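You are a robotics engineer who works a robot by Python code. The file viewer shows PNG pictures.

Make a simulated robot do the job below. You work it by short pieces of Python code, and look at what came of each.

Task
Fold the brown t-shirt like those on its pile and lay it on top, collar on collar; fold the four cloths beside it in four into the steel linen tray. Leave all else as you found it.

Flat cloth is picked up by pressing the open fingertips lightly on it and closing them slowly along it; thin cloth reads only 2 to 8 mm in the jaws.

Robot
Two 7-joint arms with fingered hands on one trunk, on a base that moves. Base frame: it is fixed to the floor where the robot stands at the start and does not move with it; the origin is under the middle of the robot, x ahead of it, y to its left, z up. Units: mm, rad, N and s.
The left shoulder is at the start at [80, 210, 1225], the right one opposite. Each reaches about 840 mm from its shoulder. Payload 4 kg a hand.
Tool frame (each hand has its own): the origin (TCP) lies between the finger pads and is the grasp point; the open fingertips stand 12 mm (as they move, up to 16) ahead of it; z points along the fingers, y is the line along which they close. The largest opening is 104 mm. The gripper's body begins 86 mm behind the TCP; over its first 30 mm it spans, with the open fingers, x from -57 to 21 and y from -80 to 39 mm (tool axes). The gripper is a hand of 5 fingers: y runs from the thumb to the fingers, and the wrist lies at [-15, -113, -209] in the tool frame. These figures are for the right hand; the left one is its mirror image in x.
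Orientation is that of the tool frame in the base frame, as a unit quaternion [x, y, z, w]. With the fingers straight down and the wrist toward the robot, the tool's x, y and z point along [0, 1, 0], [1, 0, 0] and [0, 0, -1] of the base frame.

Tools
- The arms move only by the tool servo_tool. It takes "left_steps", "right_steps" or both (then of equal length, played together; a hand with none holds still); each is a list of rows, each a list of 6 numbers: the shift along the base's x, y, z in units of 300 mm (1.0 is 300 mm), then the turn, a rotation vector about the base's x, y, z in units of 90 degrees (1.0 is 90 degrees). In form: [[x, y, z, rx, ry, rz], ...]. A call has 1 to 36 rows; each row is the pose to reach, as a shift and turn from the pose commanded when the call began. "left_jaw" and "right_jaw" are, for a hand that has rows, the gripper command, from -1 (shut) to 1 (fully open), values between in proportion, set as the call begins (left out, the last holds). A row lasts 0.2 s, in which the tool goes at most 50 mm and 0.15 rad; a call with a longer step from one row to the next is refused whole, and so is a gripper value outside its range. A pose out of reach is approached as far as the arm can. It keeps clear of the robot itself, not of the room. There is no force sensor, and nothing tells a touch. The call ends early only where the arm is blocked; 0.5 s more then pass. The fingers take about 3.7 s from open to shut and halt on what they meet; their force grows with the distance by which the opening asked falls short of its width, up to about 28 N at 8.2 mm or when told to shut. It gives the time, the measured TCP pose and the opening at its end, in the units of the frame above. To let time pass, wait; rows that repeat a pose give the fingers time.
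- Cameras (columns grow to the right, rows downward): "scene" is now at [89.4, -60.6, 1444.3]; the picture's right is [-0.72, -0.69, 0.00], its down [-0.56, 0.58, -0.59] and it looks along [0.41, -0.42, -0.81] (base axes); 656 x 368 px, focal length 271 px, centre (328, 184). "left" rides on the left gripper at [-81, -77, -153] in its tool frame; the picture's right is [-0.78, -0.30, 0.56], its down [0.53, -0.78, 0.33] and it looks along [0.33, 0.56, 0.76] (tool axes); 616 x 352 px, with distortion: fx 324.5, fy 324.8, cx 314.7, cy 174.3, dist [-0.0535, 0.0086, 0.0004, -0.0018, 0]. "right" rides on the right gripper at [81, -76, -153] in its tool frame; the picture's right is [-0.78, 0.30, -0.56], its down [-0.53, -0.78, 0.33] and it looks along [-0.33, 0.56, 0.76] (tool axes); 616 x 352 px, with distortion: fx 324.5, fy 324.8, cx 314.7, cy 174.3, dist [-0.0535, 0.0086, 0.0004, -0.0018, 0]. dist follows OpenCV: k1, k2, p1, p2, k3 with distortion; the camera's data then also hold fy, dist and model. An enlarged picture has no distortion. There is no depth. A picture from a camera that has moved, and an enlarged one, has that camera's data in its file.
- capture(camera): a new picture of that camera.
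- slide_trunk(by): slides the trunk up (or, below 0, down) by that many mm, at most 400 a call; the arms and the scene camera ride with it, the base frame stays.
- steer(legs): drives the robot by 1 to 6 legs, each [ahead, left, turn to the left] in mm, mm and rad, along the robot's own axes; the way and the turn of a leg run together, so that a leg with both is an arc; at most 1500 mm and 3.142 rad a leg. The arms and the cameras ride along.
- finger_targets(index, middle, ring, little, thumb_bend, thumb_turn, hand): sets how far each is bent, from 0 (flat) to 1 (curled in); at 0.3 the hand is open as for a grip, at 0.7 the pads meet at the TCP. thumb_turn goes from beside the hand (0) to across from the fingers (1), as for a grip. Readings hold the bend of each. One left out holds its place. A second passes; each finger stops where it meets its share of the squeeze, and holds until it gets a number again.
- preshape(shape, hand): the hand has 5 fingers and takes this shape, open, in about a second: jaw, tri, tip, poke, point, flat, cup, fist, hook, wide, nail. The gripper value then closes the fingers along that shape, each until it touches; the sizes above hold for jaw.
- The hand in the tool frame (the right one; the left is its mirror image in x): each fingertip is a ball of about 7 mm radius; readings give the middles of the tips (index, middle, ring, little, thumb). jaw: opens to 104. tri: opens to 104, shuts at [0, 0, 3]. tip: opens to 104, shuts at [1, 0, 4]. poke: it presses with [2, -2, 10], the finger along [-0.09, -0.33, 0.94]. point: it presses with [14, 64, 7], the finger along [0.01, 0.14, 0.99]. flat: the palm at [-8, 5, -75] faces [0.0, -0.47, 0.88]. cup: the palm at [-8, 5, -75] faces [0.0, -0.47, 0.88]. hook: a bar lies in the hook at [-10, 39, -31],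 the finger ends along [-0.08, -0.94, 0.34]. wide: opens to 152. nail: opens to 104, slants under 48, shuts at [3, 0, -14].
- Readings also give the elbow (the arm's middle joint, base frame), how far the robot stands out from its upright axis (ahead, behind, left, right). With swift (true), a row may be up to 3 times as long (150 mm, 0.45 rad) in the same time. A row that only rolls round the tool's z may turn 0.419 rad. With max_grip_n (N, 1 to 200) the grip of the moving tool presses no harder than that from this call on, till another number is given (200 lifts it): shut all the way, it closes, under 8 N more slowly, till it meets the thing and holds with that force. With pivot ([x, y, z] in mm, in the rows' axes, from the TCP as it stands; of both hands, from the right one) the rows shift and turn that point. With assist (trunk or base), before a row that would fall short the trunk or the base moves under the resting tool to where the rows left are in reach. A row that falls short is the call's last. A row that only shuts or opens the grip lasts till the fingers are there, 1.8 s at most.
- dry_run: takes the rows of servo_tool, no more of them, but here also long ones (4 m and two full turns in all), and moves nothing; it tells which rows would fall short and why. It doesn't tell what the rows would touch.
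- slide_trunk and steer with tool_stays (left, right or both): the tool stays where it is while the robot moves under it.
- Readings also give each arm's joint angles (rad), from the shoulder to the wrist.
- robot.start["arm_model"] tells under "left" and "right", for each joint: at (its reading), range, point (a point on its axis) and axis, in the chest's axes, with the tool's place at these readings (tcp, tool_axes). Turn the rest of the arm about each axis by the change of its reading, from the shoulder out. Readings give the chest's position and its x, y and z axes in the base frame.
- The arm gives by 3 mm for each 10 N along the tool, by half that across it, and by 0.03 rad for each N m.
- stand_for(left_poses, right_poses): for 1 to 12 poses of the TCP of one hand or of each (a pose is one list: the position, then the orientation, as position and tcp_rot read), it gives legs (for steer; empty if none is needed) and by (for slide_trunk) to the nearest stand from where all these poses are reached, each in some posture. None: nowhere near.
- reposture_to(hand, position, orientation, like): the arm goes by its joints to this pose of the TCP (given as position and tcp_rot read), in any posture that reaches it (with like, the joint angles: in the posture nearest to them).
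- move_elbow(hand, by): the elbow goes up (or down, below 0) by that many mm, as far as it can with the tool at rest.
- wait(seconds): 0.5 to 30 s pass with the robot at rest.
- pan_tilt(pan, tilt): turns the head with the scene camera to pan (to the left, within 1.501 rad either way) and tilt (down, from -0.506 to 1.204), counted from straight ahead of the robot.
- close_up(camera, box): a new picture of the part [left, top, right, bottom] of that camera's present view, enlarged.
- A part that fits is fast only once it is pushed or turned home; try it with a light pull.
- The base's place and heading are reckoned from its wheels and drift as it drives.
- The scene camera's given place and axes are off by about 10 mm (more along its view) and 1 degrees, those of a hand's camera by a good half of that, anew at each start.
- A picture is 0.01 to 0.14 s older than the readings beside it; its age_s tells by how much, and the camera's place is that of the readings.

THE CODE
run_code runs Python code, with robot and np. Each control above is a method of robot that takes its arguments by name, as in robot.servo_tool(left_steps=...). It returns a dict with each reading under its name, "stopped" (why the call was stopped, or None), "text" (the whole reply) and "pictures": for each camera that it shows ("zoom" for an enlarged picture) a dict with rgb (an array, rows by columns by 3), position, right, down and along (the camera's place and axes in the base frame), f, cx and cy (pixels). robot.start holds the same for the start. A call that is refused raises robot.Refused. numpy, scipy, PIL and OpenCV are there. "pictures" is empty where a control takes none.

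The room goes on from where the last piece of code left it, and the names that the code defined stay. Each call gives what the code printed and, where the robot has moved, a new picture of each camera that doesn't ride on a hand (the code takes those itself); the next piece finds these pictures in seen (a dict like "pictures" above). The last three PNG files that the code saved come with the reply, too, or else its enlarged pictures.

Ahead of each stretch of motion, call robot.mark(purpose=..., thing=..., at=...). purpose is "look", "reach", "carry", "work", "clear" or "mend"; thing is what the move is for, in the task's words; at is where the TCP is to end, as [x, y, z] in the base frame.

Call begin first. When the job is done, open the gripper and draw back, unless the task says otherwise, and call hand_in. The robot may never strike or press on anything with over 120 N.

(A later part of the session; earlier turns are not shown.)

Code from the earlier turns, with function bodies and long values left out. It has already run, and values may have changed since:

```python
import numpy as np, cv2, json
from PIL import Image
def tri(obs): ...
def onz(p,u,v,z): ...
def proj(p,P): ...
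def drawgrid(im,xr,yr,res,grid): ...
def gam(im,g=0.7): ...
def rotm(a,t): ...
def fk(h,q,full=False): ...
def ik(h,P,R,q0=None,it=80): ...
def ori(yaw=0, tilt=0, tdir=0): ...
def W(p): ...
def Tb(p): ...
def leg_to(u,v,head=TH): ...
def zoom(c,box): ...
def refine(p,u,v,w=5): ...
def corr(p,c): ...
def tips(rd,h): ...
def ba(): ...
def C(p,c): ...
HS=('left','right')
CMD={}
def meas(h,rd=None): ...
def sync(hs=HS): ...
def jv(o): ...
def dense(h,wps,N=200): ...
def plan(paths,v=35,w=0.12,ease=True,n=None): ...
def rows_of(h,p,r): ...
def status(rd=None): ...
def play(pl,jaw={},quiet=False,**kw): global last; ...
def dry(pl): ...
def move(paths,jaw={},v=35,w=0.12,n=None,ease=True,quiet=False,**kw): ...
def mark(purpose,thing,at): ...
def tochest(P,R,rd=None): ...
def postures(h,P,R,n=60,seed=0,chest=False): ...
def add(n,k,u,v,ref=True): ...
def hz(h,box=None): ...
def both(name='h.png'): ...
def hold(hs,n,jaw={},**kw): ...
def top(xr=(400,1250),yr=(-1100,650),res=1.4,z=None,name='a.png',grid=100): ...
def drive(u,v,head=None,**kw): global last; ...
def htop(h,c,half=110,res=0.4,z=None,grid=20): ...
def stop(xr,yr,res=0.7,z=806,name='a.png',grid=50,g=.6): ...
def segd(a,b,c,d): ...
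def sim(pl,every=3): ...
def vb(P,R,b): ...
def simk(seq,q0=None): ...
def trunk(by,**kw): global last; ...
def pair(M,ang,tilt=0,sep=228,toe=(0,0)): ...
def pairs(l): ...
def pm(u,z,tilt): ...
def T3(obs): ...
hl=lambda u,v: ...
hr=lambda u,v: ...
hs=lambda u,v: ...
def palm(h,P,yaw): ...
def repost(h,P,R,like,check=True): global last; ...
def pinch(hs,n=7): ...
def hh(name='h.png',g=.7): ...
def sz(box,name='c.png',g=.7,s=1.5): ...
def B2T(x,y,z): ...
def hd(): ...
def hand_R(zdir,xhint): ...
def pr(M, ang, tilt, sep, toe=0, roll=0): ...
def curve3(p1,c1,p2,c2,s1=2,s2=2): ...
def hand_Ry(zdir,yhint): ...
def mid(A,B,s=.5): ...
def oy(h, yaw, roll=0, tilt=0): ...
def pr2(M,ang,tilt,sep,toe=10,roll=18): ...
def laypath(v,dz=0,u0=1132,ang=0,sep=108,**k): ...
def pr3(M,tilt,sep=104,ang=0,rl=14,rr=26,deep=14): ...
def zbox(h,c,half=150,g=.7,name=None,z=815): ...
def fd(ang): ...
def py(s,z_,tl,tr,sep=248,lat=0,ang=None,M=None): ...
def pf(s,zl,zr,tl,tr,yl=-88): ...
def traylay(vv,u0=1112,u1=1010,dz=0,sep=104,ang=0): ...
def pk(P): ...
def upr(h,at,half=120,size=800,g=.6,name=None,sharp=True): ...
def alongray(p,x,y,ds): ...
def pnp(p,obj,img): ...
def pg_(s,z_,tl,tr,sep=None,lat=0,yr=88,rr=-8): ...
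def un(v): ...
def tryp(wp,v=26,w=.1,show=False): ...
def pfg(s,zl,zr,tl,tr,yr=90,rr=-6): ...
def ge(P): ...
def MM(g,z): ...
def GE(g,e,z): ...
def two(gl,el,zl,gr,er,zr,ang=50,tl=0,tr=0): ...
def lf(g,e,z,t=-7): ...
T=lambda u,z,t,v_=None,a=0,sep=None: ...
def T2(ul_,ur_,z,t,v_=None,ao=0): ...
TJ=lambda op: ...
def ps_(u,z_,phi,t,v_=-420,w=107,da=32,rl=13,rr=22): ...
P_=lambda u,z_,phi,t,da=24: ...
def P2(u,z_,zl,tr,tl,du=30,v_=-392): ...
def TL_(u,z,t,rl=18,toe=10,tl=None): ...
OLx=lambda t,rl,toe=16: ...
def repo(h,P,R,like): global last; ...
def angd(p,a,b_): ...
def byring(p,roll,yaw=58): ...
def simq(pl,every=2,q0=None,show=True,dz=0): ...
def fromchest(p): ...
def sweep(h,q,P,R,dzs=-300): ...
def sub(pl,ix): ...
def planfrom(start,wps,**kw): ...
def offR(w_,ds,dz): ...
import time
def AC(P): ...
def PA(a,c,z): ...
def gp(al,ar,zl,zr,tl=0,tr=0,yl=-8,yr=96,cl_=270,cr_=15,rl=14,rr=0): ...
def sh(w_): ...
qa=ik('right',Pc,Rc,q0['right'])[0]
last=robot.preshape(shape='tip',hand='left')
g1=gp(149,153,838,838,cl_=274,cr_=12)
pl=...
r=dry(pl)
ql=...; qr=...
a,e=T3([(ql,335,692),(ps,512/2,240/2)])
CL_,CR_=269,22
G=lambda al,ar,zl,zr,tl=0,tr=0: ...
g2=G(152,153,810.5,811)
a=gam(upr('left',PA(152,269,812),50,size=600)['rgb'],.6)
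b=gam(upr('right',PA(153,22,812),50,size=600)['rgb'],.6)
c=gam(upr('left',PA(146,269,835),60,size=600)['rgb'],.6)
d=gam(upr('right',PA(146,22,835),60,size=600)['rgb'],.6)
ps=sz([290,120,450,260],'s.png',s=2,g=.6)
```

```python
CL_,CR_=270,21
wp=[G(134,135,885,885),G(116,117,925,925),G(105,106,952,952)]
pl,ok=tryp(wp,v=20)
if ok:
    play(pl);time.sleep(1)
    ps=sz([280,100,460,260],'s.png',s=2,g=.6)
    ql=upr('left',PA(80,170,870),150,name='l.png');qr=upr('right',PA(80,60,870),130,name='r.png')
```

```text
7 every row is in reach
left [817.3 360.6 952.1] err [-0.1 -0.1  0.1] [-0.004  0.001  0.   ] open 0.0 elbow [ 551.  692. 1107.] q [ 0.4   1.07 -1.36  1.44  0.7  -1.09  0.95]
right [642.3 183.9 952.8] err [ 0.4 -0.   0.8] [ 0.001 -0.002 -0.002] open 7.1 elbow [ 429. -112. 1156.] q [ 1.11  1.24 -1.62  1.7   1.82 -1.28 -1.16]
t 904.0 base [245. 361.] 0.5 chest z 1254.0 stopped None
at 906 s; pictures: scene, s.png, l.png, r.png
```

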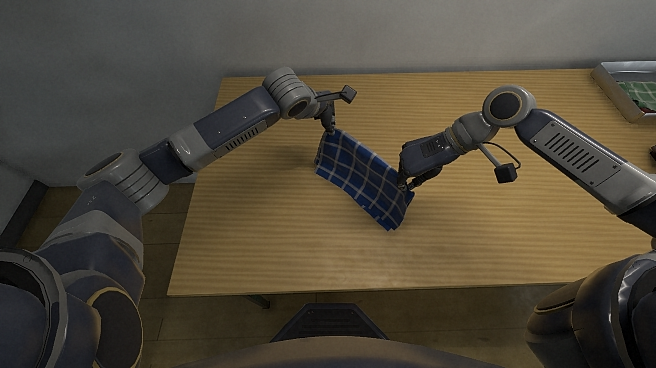

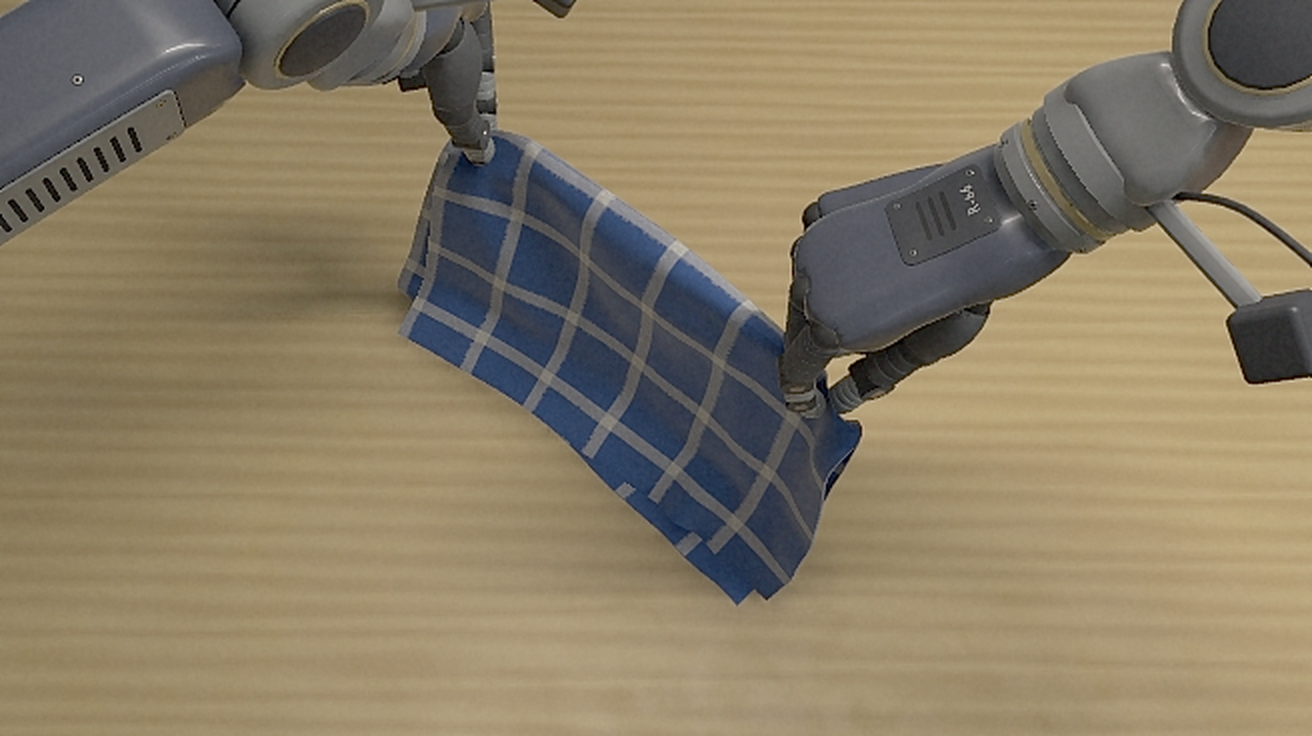

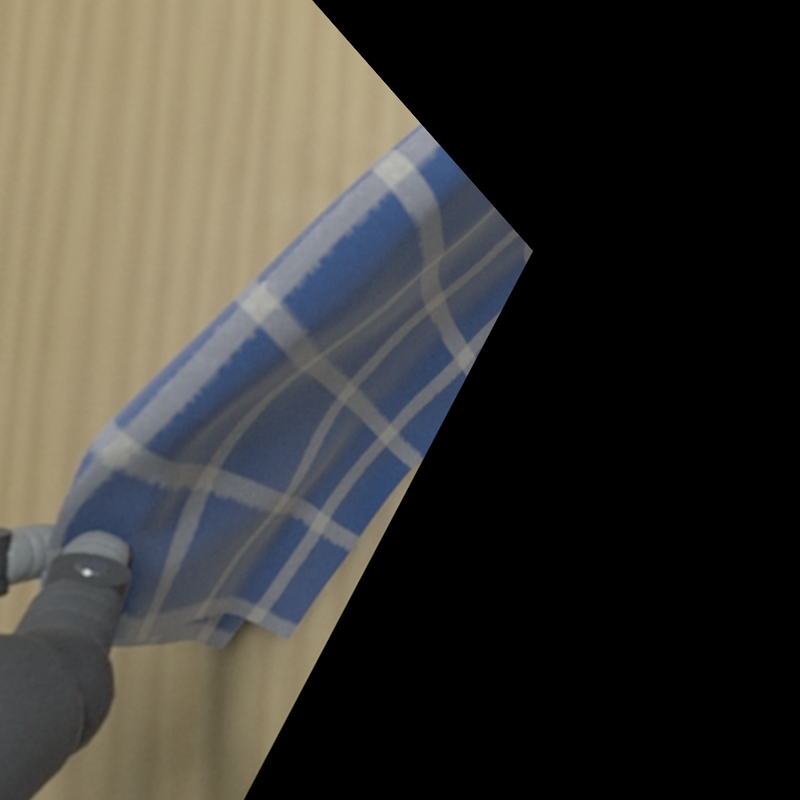

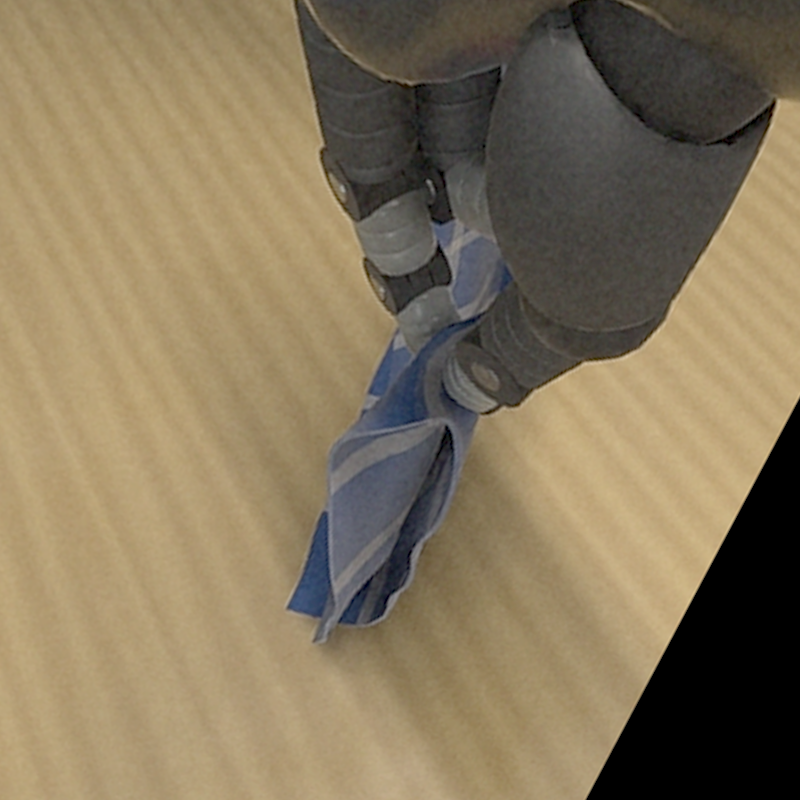

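```python
print(AC(Tb(onz(ps,738/2,603/2,803))),AC(Tb(onz(ps,402/2,333/2,803))),AC(Tb(onz(ps,398/2,288/2,803))))
CL_,CR_=271,20
wp=[G(160,161,941,941),G(198,199,906,906,-2,4),G(219,220,864,864,-6,10),G(228,229,824,824,-10,16)]
pl,ok=tryp(wp,v=18);q3,w3=simq(pl,every=4)
if ok and w3<3:
    mark('mend','blue cloth (lay the strip back)',wp[-1]['right'][0])
    play(pl)
    ps=sz([290,100,470,260],'s.png',s=2,g=.6);p=stop((520,980),(20,460),0.5,z=806,name='a.png')
    qr=upr('right',PA(170,20,810),110,name='r.png')
```

```text
[ 51.5   4.4 803. ] [ 40.7 273.7 803. ] [ 63.1 302.1 803. ]
13 every row is in reach
0  l e0 elb[ 316.  325. -144.] q[ 0.37  1.08 -1.35  1.4   0.7  -1.08  0.95] | r e0 elb[ 186. -472.  -97.] q[ 1.11  1.24 -1.61  1.67  1.83 -1.29 -1.19] |
4  l e0 elb[ 341.  271. -132.] q[ 0.15  1.13 -1.31  1.09  0.75 -0.97  0.91] | r e0 elb[ 196. -466. -102.] q[ 1.07  1.22 -1.58  1.41  1.88 -1.37 -1.41] |
8  l e0 elb[ 349.  205. -129.] q[-0.09  1.14 -1.25  0.64  0.9  -0.82  0.73] | r e0 elb[ 210. -444. -132.] q[ 0.99  1.11 -1.55  1.05  1.96 -1.43 -1.72] |
12  l e2 elb[ 340.  123. -118.] q[-0.39  1.19 -1.09  0.05  1.15 -0.7   0.35] | r e0 elb[ 232. -414. -157.] q[ 0.85  1.02 -1.49  0.66  2.05 -1.52 -2.01] |
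left [903.5 271.1 824.2] err [ 0.6 -1.3  0.2] [-0.003 -0.004  0.001] open 0.0 elbow [ 581.  484. 1136.] q [-0.39  1.19 -1.06  0.05  1.13 -0.7   0.35]
right [725.8  94.3 823.9] err [-0.3  0.1 -0.1] [-0.005 -0.001  0.003] open 7.0 elbow [ 472.  -55. 1097.] q [ 0.86  1.02 -1.5   0.69  2.04 -1.51 -1.99]
t 911.3 base [245. 361.] 0.5 chest z 1255.0 stopped None
at 911 s; pictures: scene, s.png, a.png, r.png
```

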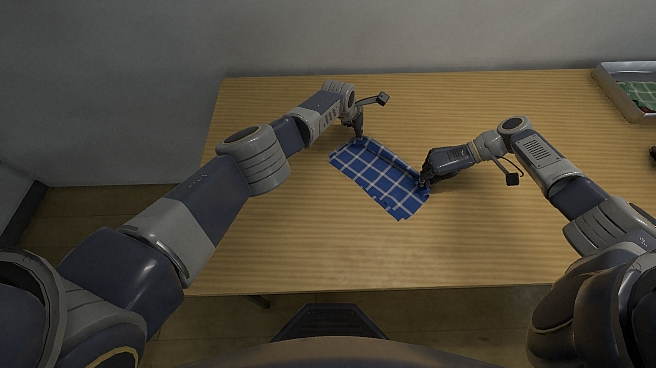

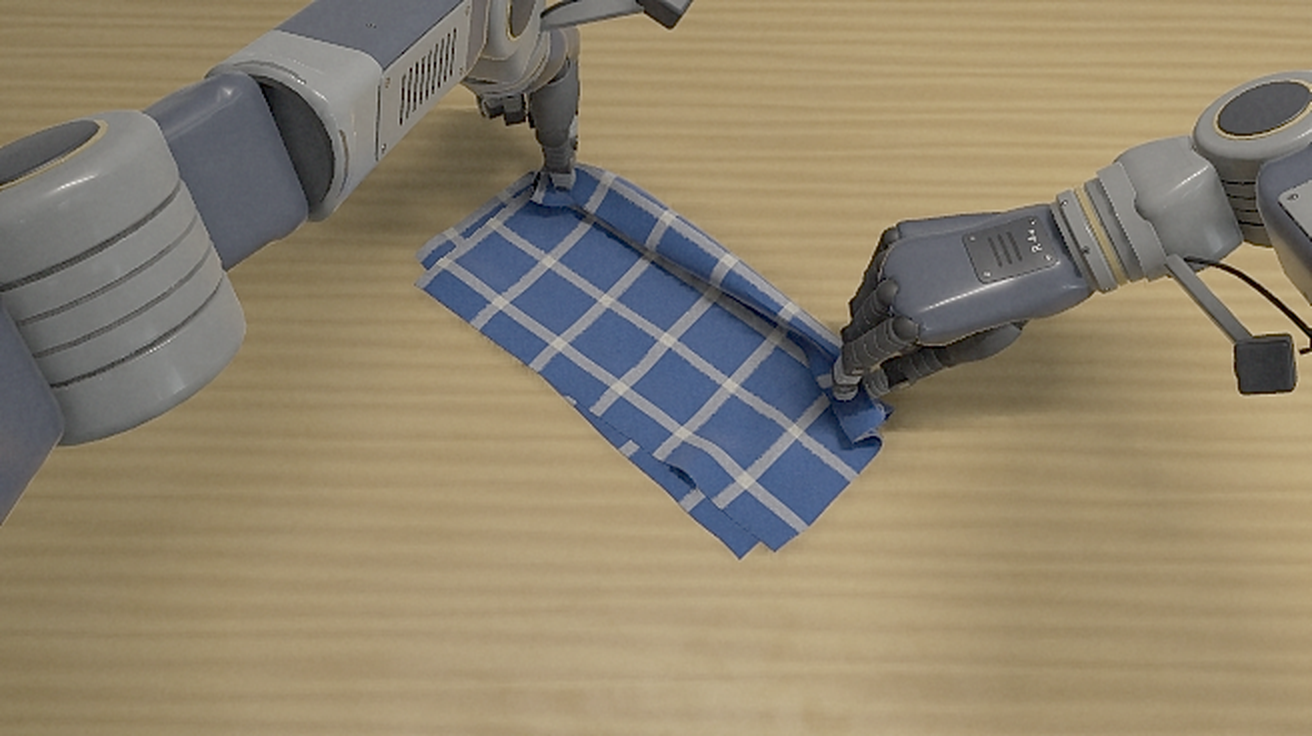

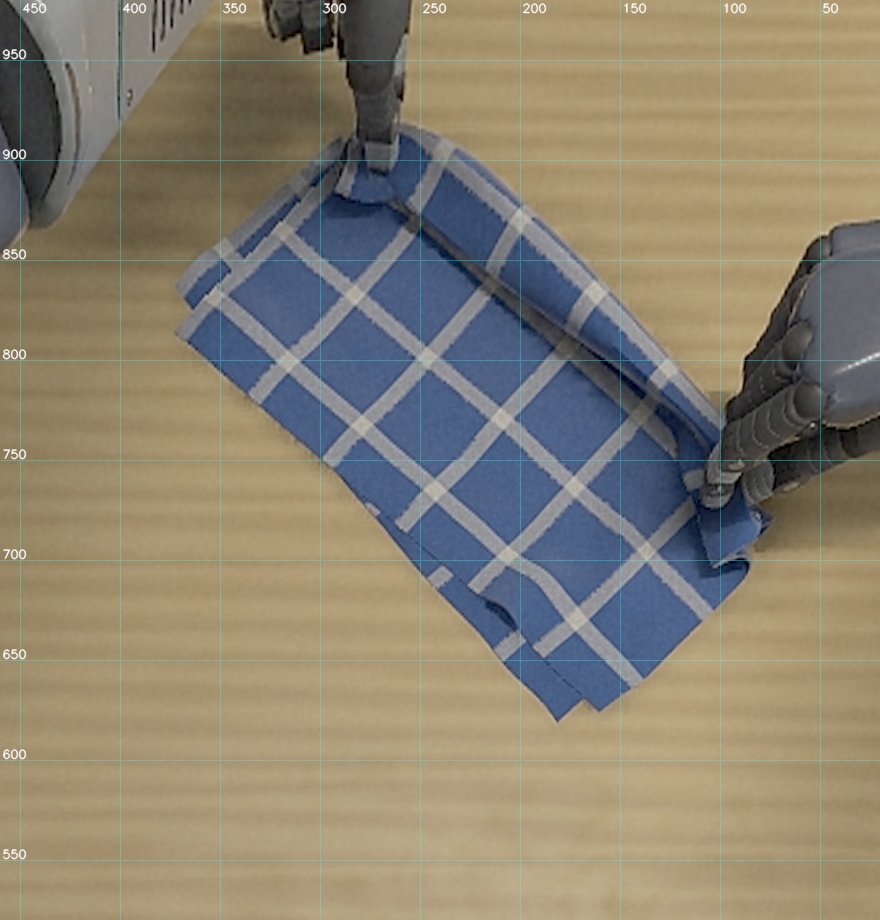

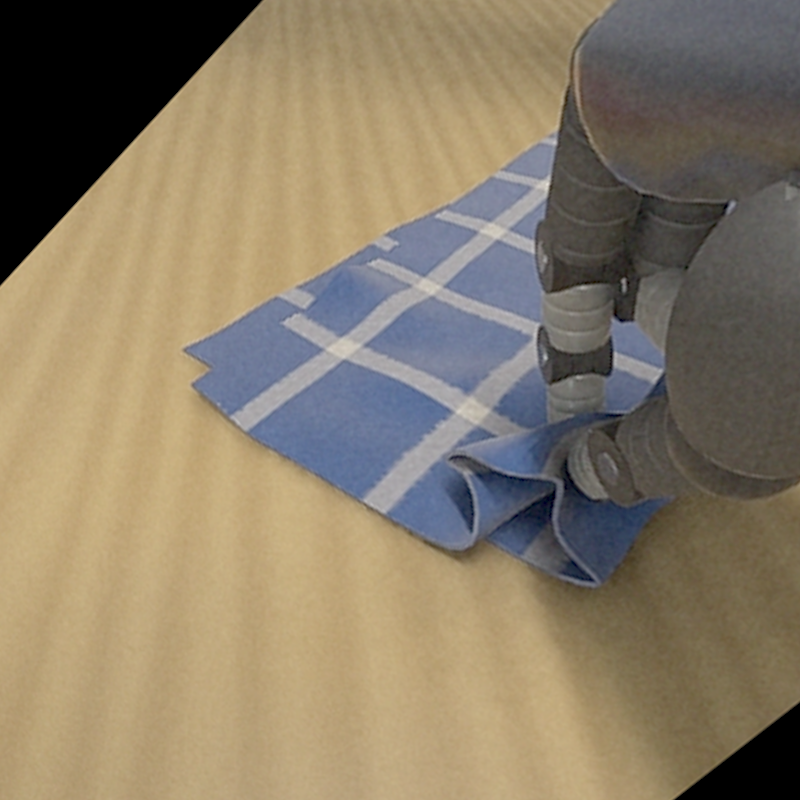

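```python
for nm,px in [('lowR',(741,558)),('topR',(775,551)),('lowL',(417,257)),('topL',(416,285))]: print(nm,AC(Tb(onz(ps,px[0]/2,px[1]/2,803))))
print(last['robot stands out'] if 'robot stands out' in last else [ (k,last[k]) for k in last if 'stand' in k])
```

```text
lowR [ 94.4   2.9 803. ]
topR [112.   -7.9 803. ]
lowL [112.5 291.4 803. ]
topL [ 95.9 275.1 803. ]
[('stands out', [720.0, 270.0, 290.0, 490.0])]
at 911 s; pictures: none, as the robot has not moved
```

```python
drive(272,295,0,tool_stays='both')
wp=[G(250,251,823,824,-11,18),G(264,266,820,821,-12,20)]
pl,ok=tryp(wp,v=12);q3,w3=simq(pl,every=4)
if ok and w3<3:
    play(pl)
    ps=sz([280,100,460,260],'s.png',s=2,g=.6)
    qr=upr('right',PA(230,20,810),80,name='r.png');ql=upr('left',PA(230,265,810),80,name='l.png')
```

```text
left [901.5 274.9 824. ] err [-1.4  2.5  0. ] [0.    0.003 0.007] open 0.0 elbow [ 601.  535. 1097.] q [ 0.04  1.04 -1.25  0.68  0.94 -0.83  0.61]
right [725.6  96.6 824.1] err [-0.4  2.5  0.1] [ 0.003 -0.     0.003] open 7.0 elbow [ 473. -123. 1079.] q [ 0.94  0.95 -1.56  0.99  1.98 -1.36 -1.82]
t 913.5 base [269. 298.] -0.2 chest z 1254.6 stopped None
4 every row is in reach
0  l e0 elb[ 337.  226. -152.] q[-0.01  1.06 -1.23  0.6   0.97 -0.81  0.57] | r e0 elb[ 211. -415. -173.] q[ 0.92  0.95 -1.54  0.93  2.   -1.38 -1.85] |
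3  l e0 elb[ 345.  164. -129.] q[-0.24  1.15 -1.12  0.21  1.13 -0.76  0.36] | r e0 elb[ 236. -401. -168.] q[ 0.8   0.98 -1.47  0.67  2.08 -1.5  -1.99] |
left [926.3 248.3 819.7] err [-1.4  2.  -0.3] [-0.002 -0.002  0.005] open 0.0 elbow [ 613.  471. 1120.] q [-0.2   1.13 -1.13  0.29  1.09 -0.78  0.41]
right [751.1  68.6 821. ] err [-0.5  1.3  0. ] [ 0.003 -0.002  0.003] open 7.0 elbow [ 499. -108. 1083.] q [ 0.82  0.97 -1.46  0.7   2.06 -1.5  -1.98]
t 915.4 base [269. 298.] -0.2 chest z 1254.6 stopped None
at 915 s; pictures: scene, s.png, r.png, l.png
```

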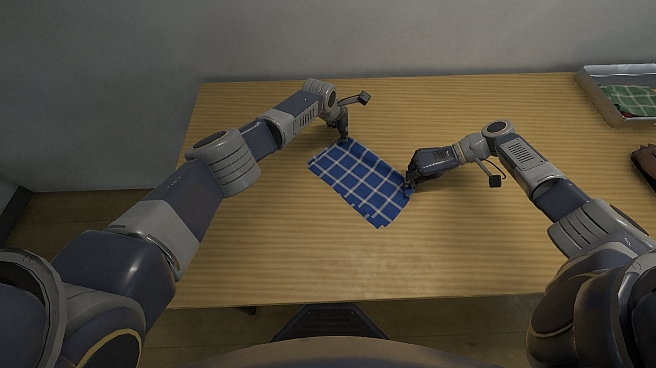

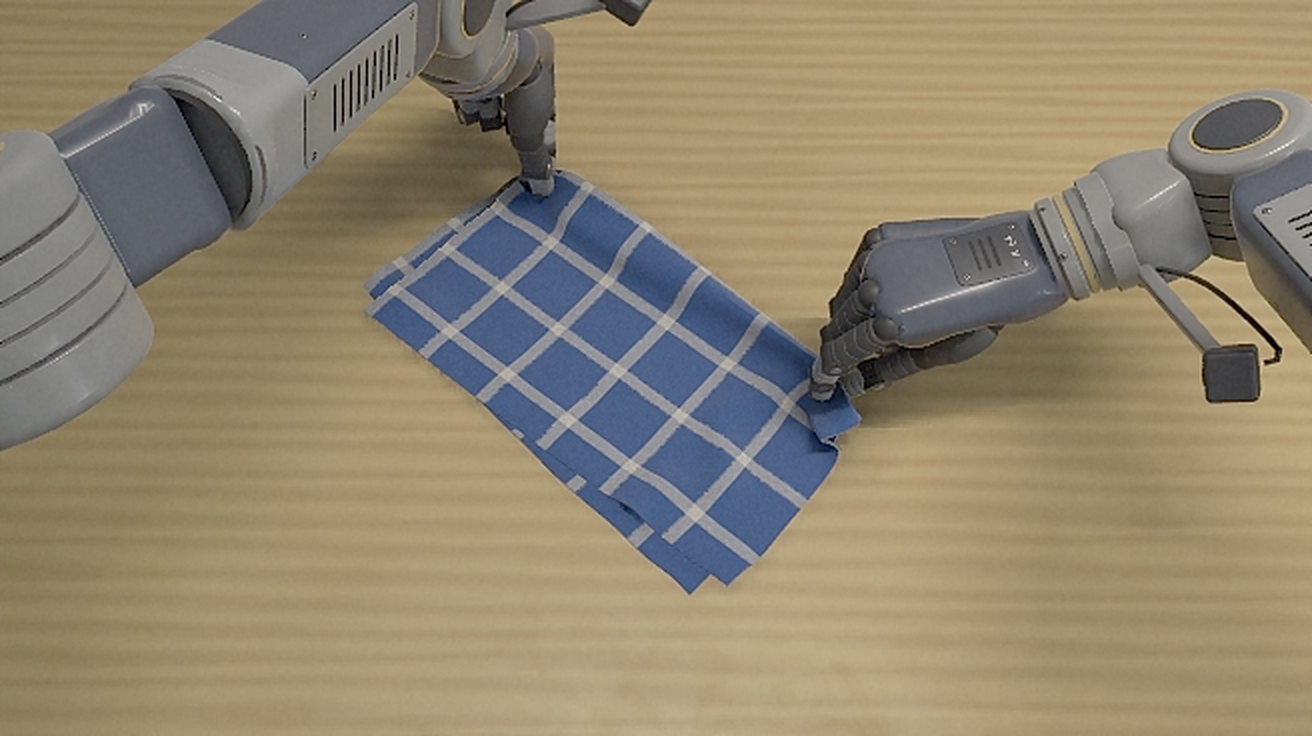

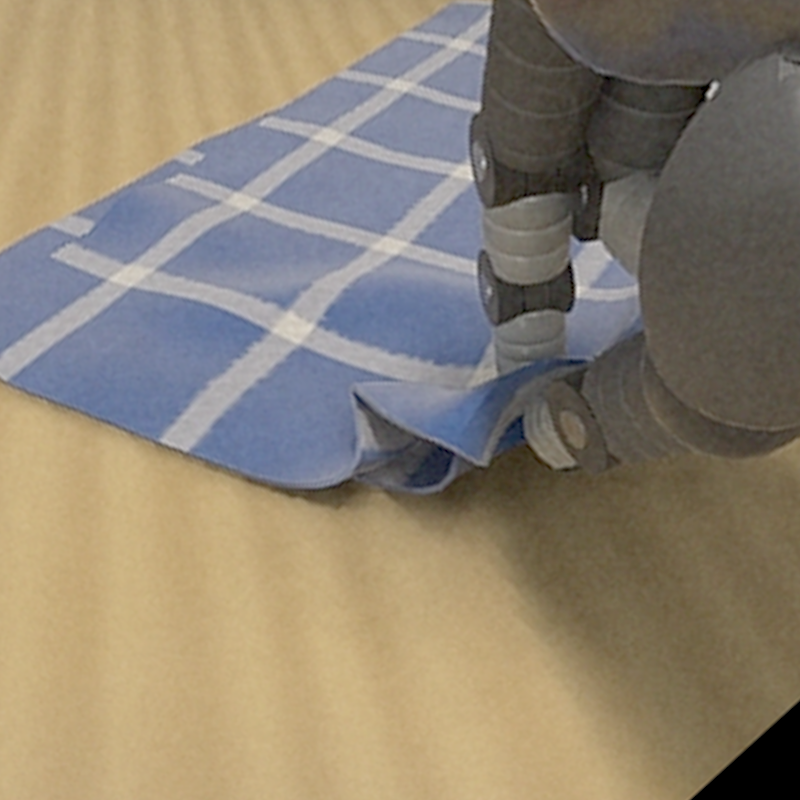

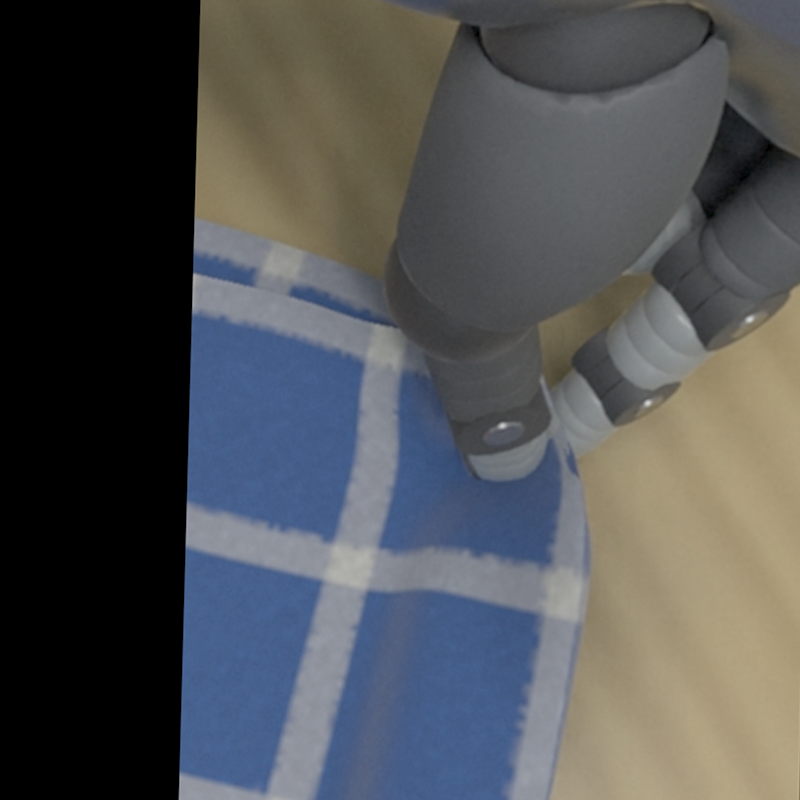

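```python
mark('clear','blue cloth',CMD['right'][0]+[5,-35,60])
L0,R0=CMD['left'][0].copy(),CMD['right'][0].copy()
w1={'left':(L0+[14,-3,1],oy('left',-8,14,-5)),'right':(R0+[3,-18,1],oy('right',96,0,16))}
w2={'left':(L0+[24,-6,10],oy('left',-8,14,2)),'right':(R0+[5,-42,4],oy('right',96,0,12))}
w3={'left':(L0+[20,-6,55],oy('left',-2,14,4)),'right':(R0+[8,-46,55],oy('right',90,2,8))}
pl,ok=tryp([w1,w2,w3],v=12);q3,w3_=simq(pl,every=4)
if ok and w3_<3:
    play(plan(pairs([w1]),n=7,ease=False),{'left':40,'right':40},quiet=True)
    move(pairs([w2,w3]),v=15)
    ps=sz([280,100,460,260],'s.png',s=2,g=.6);p=stop((560,1020),(-20,420),0.5,z=806,name='a.png')
    qr=upr('right',PA(240,20,810),80,name='r.png')
```

```text
9 every row is in reach
0  l e0 elb[ 344.  169. -133.] q[-0.22  1.14 -1.12  0.24  1.1  -0.74  0.38] | r e0 elb[ 235. -403. -167.] q[ 0.81  0.98 -1.46  0.68  2.06 -1.5  -1.98] |
4  l e0 elb[ 340.  205. -147.] q[-0.09  1.08 -1.26  0.51  0.83 -0.58  0.72] | r e0 elb[ 231. -419. -150.] q[ 0.86  1.05 -1.5   0.74  1.99 -1.46 -1.92] |
8  l e0 elb[ 343.  226. -141.] q[-0.02  1.1  -1.31  0.72  0.64 -0.72  0.99] | r e0 elb[ 219. -440. -130.] q[ 0.95  1.12 -1.51  0.94  1.97 -1.43 -1.69] |
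left [946.  241.9 874.6] err [-1.7  1.6 -0.4] [0.001 0.001 0.004] open 40.7 elbow [ 610.  525. 1113.] q [ 0.    1.1  -1.32  0.75  0.63 -0.73  1.01]
right [759.7  23.4 875.6] err [ 0.1  2.1 -0.4] [0.002 0.002 0.004] open 39.6 elbow [ 486. -147. 1125.] q [ 0.95  1.13 -1.52  0.96  1.98 -1.42 -1.68]
t 919.8 base [269. 298.] -0.2 chest z 1254.5 stopped None
at 920 s; pictures: scene, s.png, a.png, r.png
```

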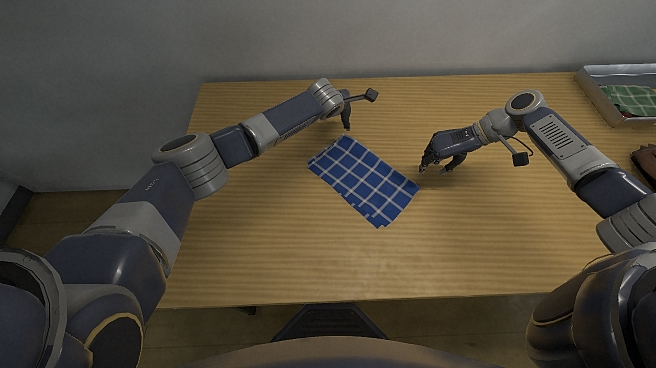

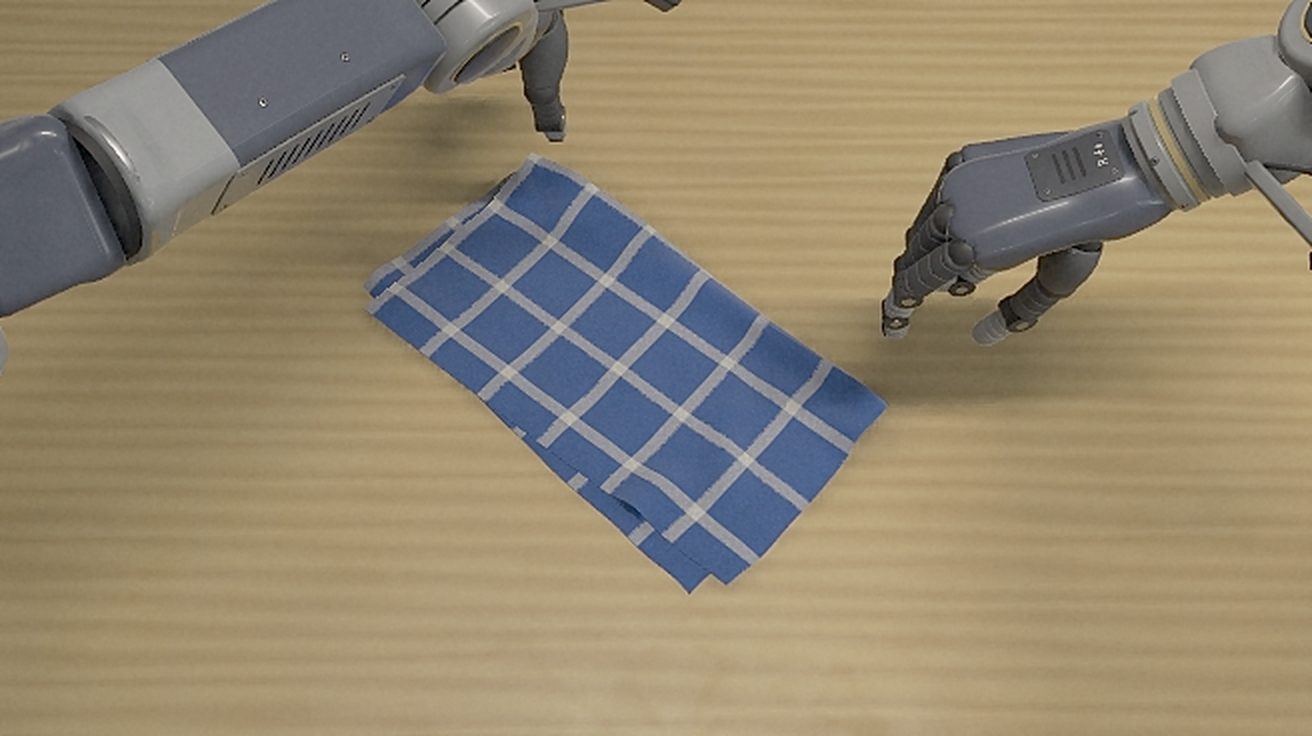

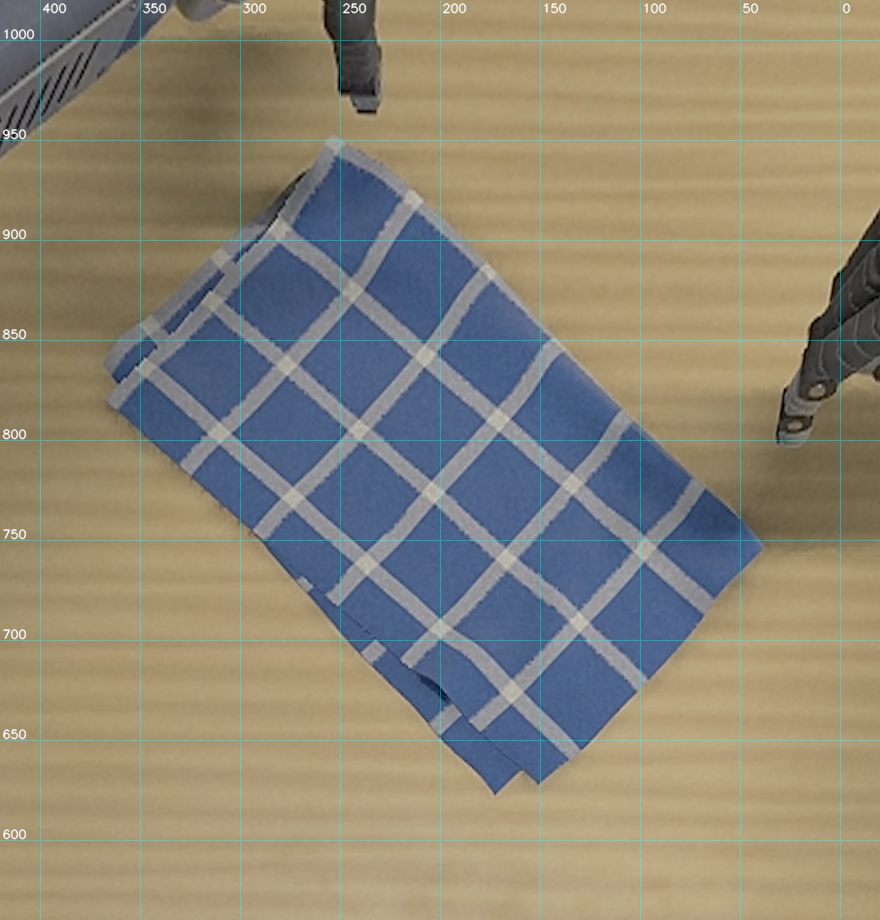

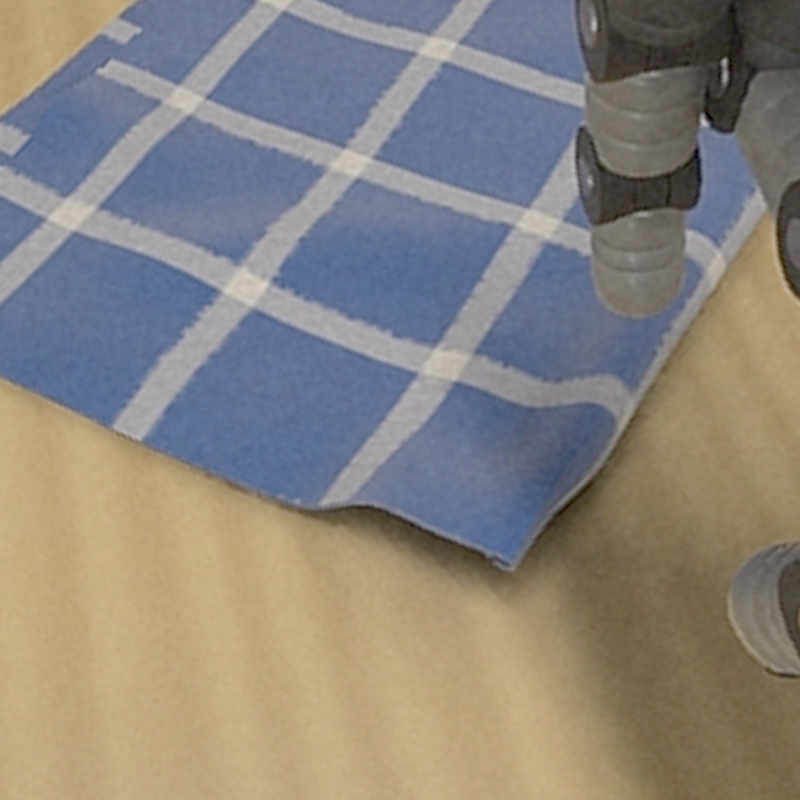

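```python
angb=45.7;Mb=np.array([788,205,0.]);SP=130
up=pr2(Mb+[0,0,880],angb,3,SP+30)
wp=[{'left':(np.array([820,265,885.]),mid(CMD['left'][1],up['left'][1],.6)),'right':(np.array([825,95,885.]),mid(CMD['right'][1],up['right'][1],.6))},pr2(Mb+[0,0,862],angb,2,SP+10),pr2(Mb+[0,0,832],angb,0.5,SP)]
pl,ok=tryp(wp,v=28,w=.11);q3,w3=simq(pl,every=4)
if ok and w3<3:
    mark('reach','blue cloth (middle of strip)',pr2(Mb+[0,0,808],angb,0.5,SP)['right'][0])
    play(pl,{'left':44,'right':44},max_grip_n=12)
    for h in HS: print(h,Tb(tips(last,h))[[0,4]].round(1).tolist())
    ql=upr('left',[745,245,808],110,name='l.png');qr=upr('right',[830,160,808],110,name='r.png');ps=sz([280,100,460,260],'s.png',s=2,g=.6)
```

```text
11 every row is in reach
0  l e0 elb[ 340.  237. -145.] q[ 0.02  1.08 -1.33  0.82  0.58 -0.77  1.09] | r e0 elb[ 226. -438. -127.] q[ 0.93  1.13 -1.52  0.93  1.98 -1.41 -1.65] |
4  l e0 elb[ 305.  276. -187.] q[ 0.19  0.91 -1.41  1.34  0.19 -1.22  1.61] | r e0 elb[ 269. -407. -121.] q[ 0.73  1.16 -1.49  0.82  2.01 -1.27 -1.32] |
8  l e0 elb[ 271.  248. -228.] q[ 0.09  0.72 -1.44  1.51 -0.03 -1.62  2.03] | r e0 elb[ 291. -378. -127.] q[ 0.6   1.13 -1.54  0.84  1.97 -1.04 -0.91] |
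10  l e0 elb[ 264.  246. -233.] q[ 0.08  0.69 -1.44  1.42 -0.04 -1.52  2.06] | r e0 elb[ 294. -366. -138.] q[ 0.55  1.09 -1.55  0.76  1.96 -1.02 -0.95] |
left [739.3 252.4 831.6] err [-2.1  2.1 -0.4] [-0.     0.003  0.006] open 43.8 elbow [ 527.  541. 1018.] q [ 0.09  0.67 -1.43  1.44 -0.05 -1.53  2.05]
right [834.1 162.1 832.3] err [-0.4  2.5  0.3] [ 0.008 -0.002  0.003] open 42.7 elbow [ 558.  -72. 1112.] q [ 0.56  1.08 -1.52  0.77  1.95 -1.02 -0.94]
t 922.3 base [269. 298.] -0.2 chest z 1254.7 stopped None
left [[763.2, 268.6, 828.2], [715.4, 234.6, 829.1]]
right [[849.8, 186.3, 828.4], [816.4, 137.7, 828.0]]
at 922 s; pictures: scene, l.png, r.png, s.png
```

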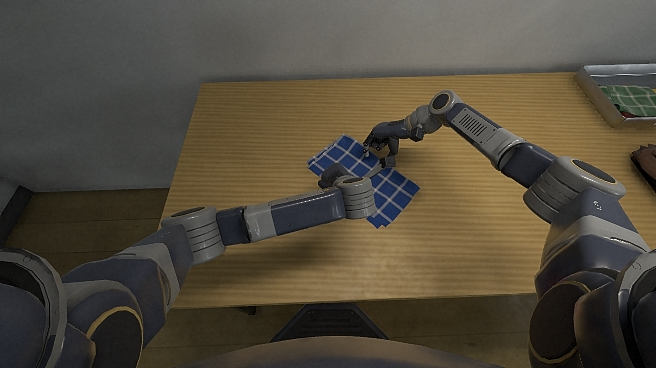

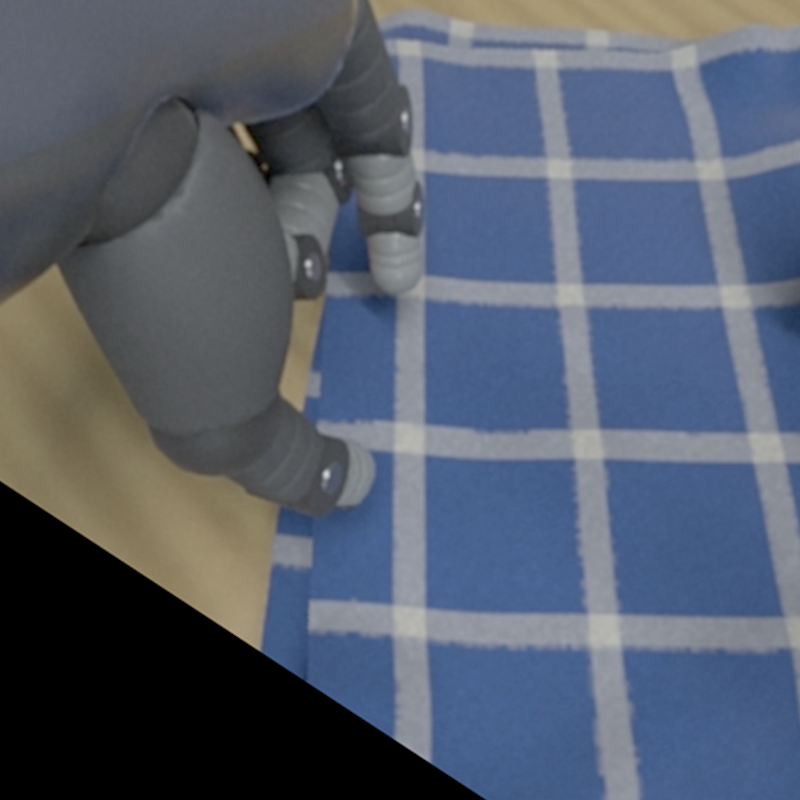

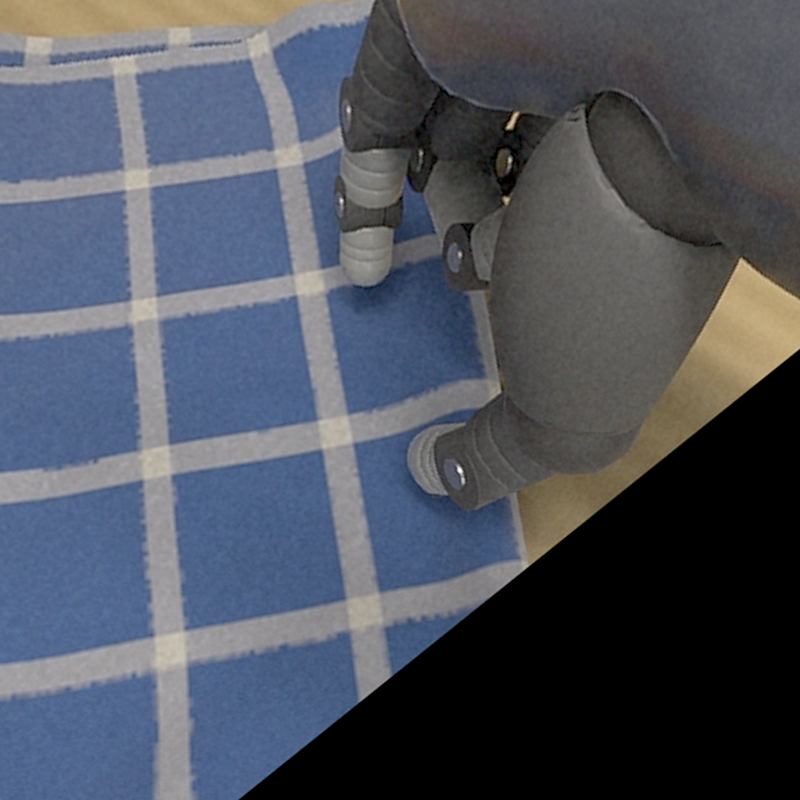

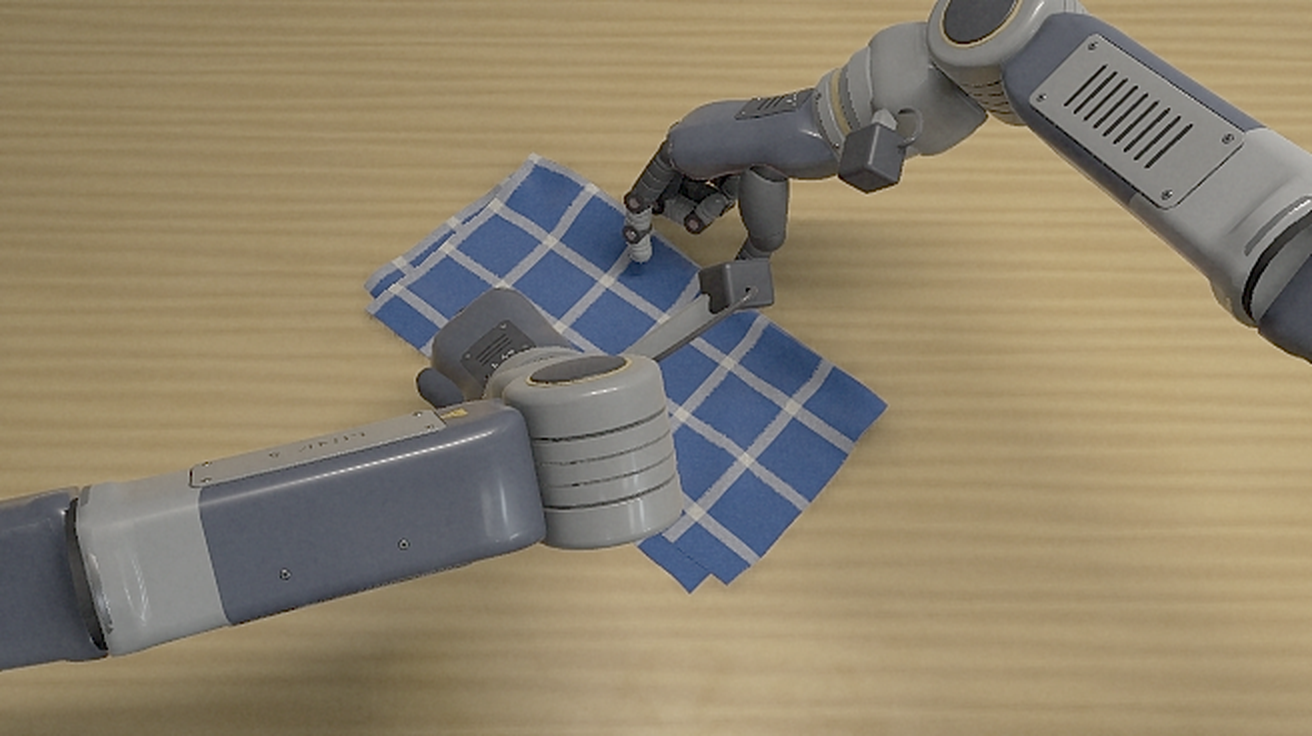

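```python
db=np.array([np.cos(np.radians(angb)),np.sin(np.radians(angb))]);fb=np.array([db[1],-db[0]])
def loc(P): d=np.array(P)[:2]-Mb[:2];return np.array([d@fb,d@db]).round(1)
for nm,q,px,z in [('L top edge s3',ql,(318,435),806),('L low s3',ql,(310,385),803),('L x1',ql,(408,437),806),('L x2',ql,(587,443),806),('L x3',ql,(765,447),806),('R x2',qr,(155,463),806),('R x3',qr,(335,430),807),('R fold s3',qr,(497,387),812)]:
    print(nm,loc(Tb(onz(q,*px,z))))
for h in HS: print(h,[loc(t) for t in Tb(tips(last,h))[[0,4]]],loc(meas(h)[0]))
for nm,px in [('fL',(533,153)),('fR',(886,405)),('tL',(366,310)),('lL',(363,287)),('tR',(728,585)),('lR',(690,594))]: print(nm,loc(Tb(onz(ps,px[0]/2,px[1]/2,806))))
print('scene s3 x3',loc(Tb(onz(ps,668/2,320/2,807))))
```

```text
L top edge s3 [-80.4 -12.3]
L low s3 [-84.7   4. ]
L x1 [-55.9 -11.4]
L x2 [ -7.4 -10.3]
L x3 [40.6 -8.6]
R x2 [ -6.2 -10.4]
R x3 [42.8 -8.6]
R fold s3 [87.8 -4.6]
left [array([-62.1,  28.2]), array([-72.7, -29.5])] [-68.  -0.]
right [array([57.3, 29.8]), array([ 67.4, -28.4])] [62.9  1.5]
fL [ 83.7 148.8]
fR [  86.4 -147.8]
tL [-90.5 136.1]
lL [-79.3 150.9]
tR [ -76.1 -151.6]
lR [ -95.6 -139.4]
scene s3 x3 [ 40.2 -10.4]
at 922 s; pictures: none, as the robot has not moved
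```

```python
Mb2=Mb+np.r_[4*fb-1*db,0]
move(pairs([pr2(Mb2+[0,0,820],angb,0.5,SP),pr2(Mb2+[0,0,808],angb,0.5,SP)]),v=9,max_grip_n=12,quiet=True)
for h in HS: print(h,Tb(tips(last,h)).round(1)[[0,4]].tolist())
mark('work','blue cloth (second fold)',pr2(Mb2+[0,0,1000],angb,0.5,SP)['right'][0])
pinch(HS,10)
move(pairs([pr2(Mb2+[0,0,880],angb,2,SP+1)]),v=14)
ql=upr('left',[770,220,850],120,name='l.png');qr=upr('right',[810,180,850],120,name='r.png');ps=sz([280,100,460,260],'s.png',s=2,g=.6)
```

```text
left [[764.4, 265.5, 809.0], [716.9, 229.6, 810.1]]
right [[851.9, 184.3, 810.2], [818.3, 134.8, 809.7]]
left tips [-2.9, -3.9, 1.3] [9.9, -4.0, -49.5] [-1.7, -23.0, 2.3]
right tips [1.8, 2.3, 3.9] [-8.3, -2.9, -49.6] [1.3, -13.0, 3.1]
left [741.5 249.7 880.3] err [-1.8  2.4  0.3] [0.003 0.003 0.006] open 0.8 elbow [ 543.  535. 1029.] q [ 0.05  0.74 -1.38  1.52 -0.02 -1.67  2.  ]
right [837.1 157.5 880.2] err [0.1 1.8 0.2] [-0.     0.005  0.004] open 0.0 elbow [ 558.  -91. 1136.] q [ 0.62  1.17 -1.55  0.89  1.97 -1.04 -0.86]
t 928.3 base [269. 298.] -0.2 chest z 1254.0 stopped None
at 929 s; pictures: scene, l.png, r.png, s.png
```

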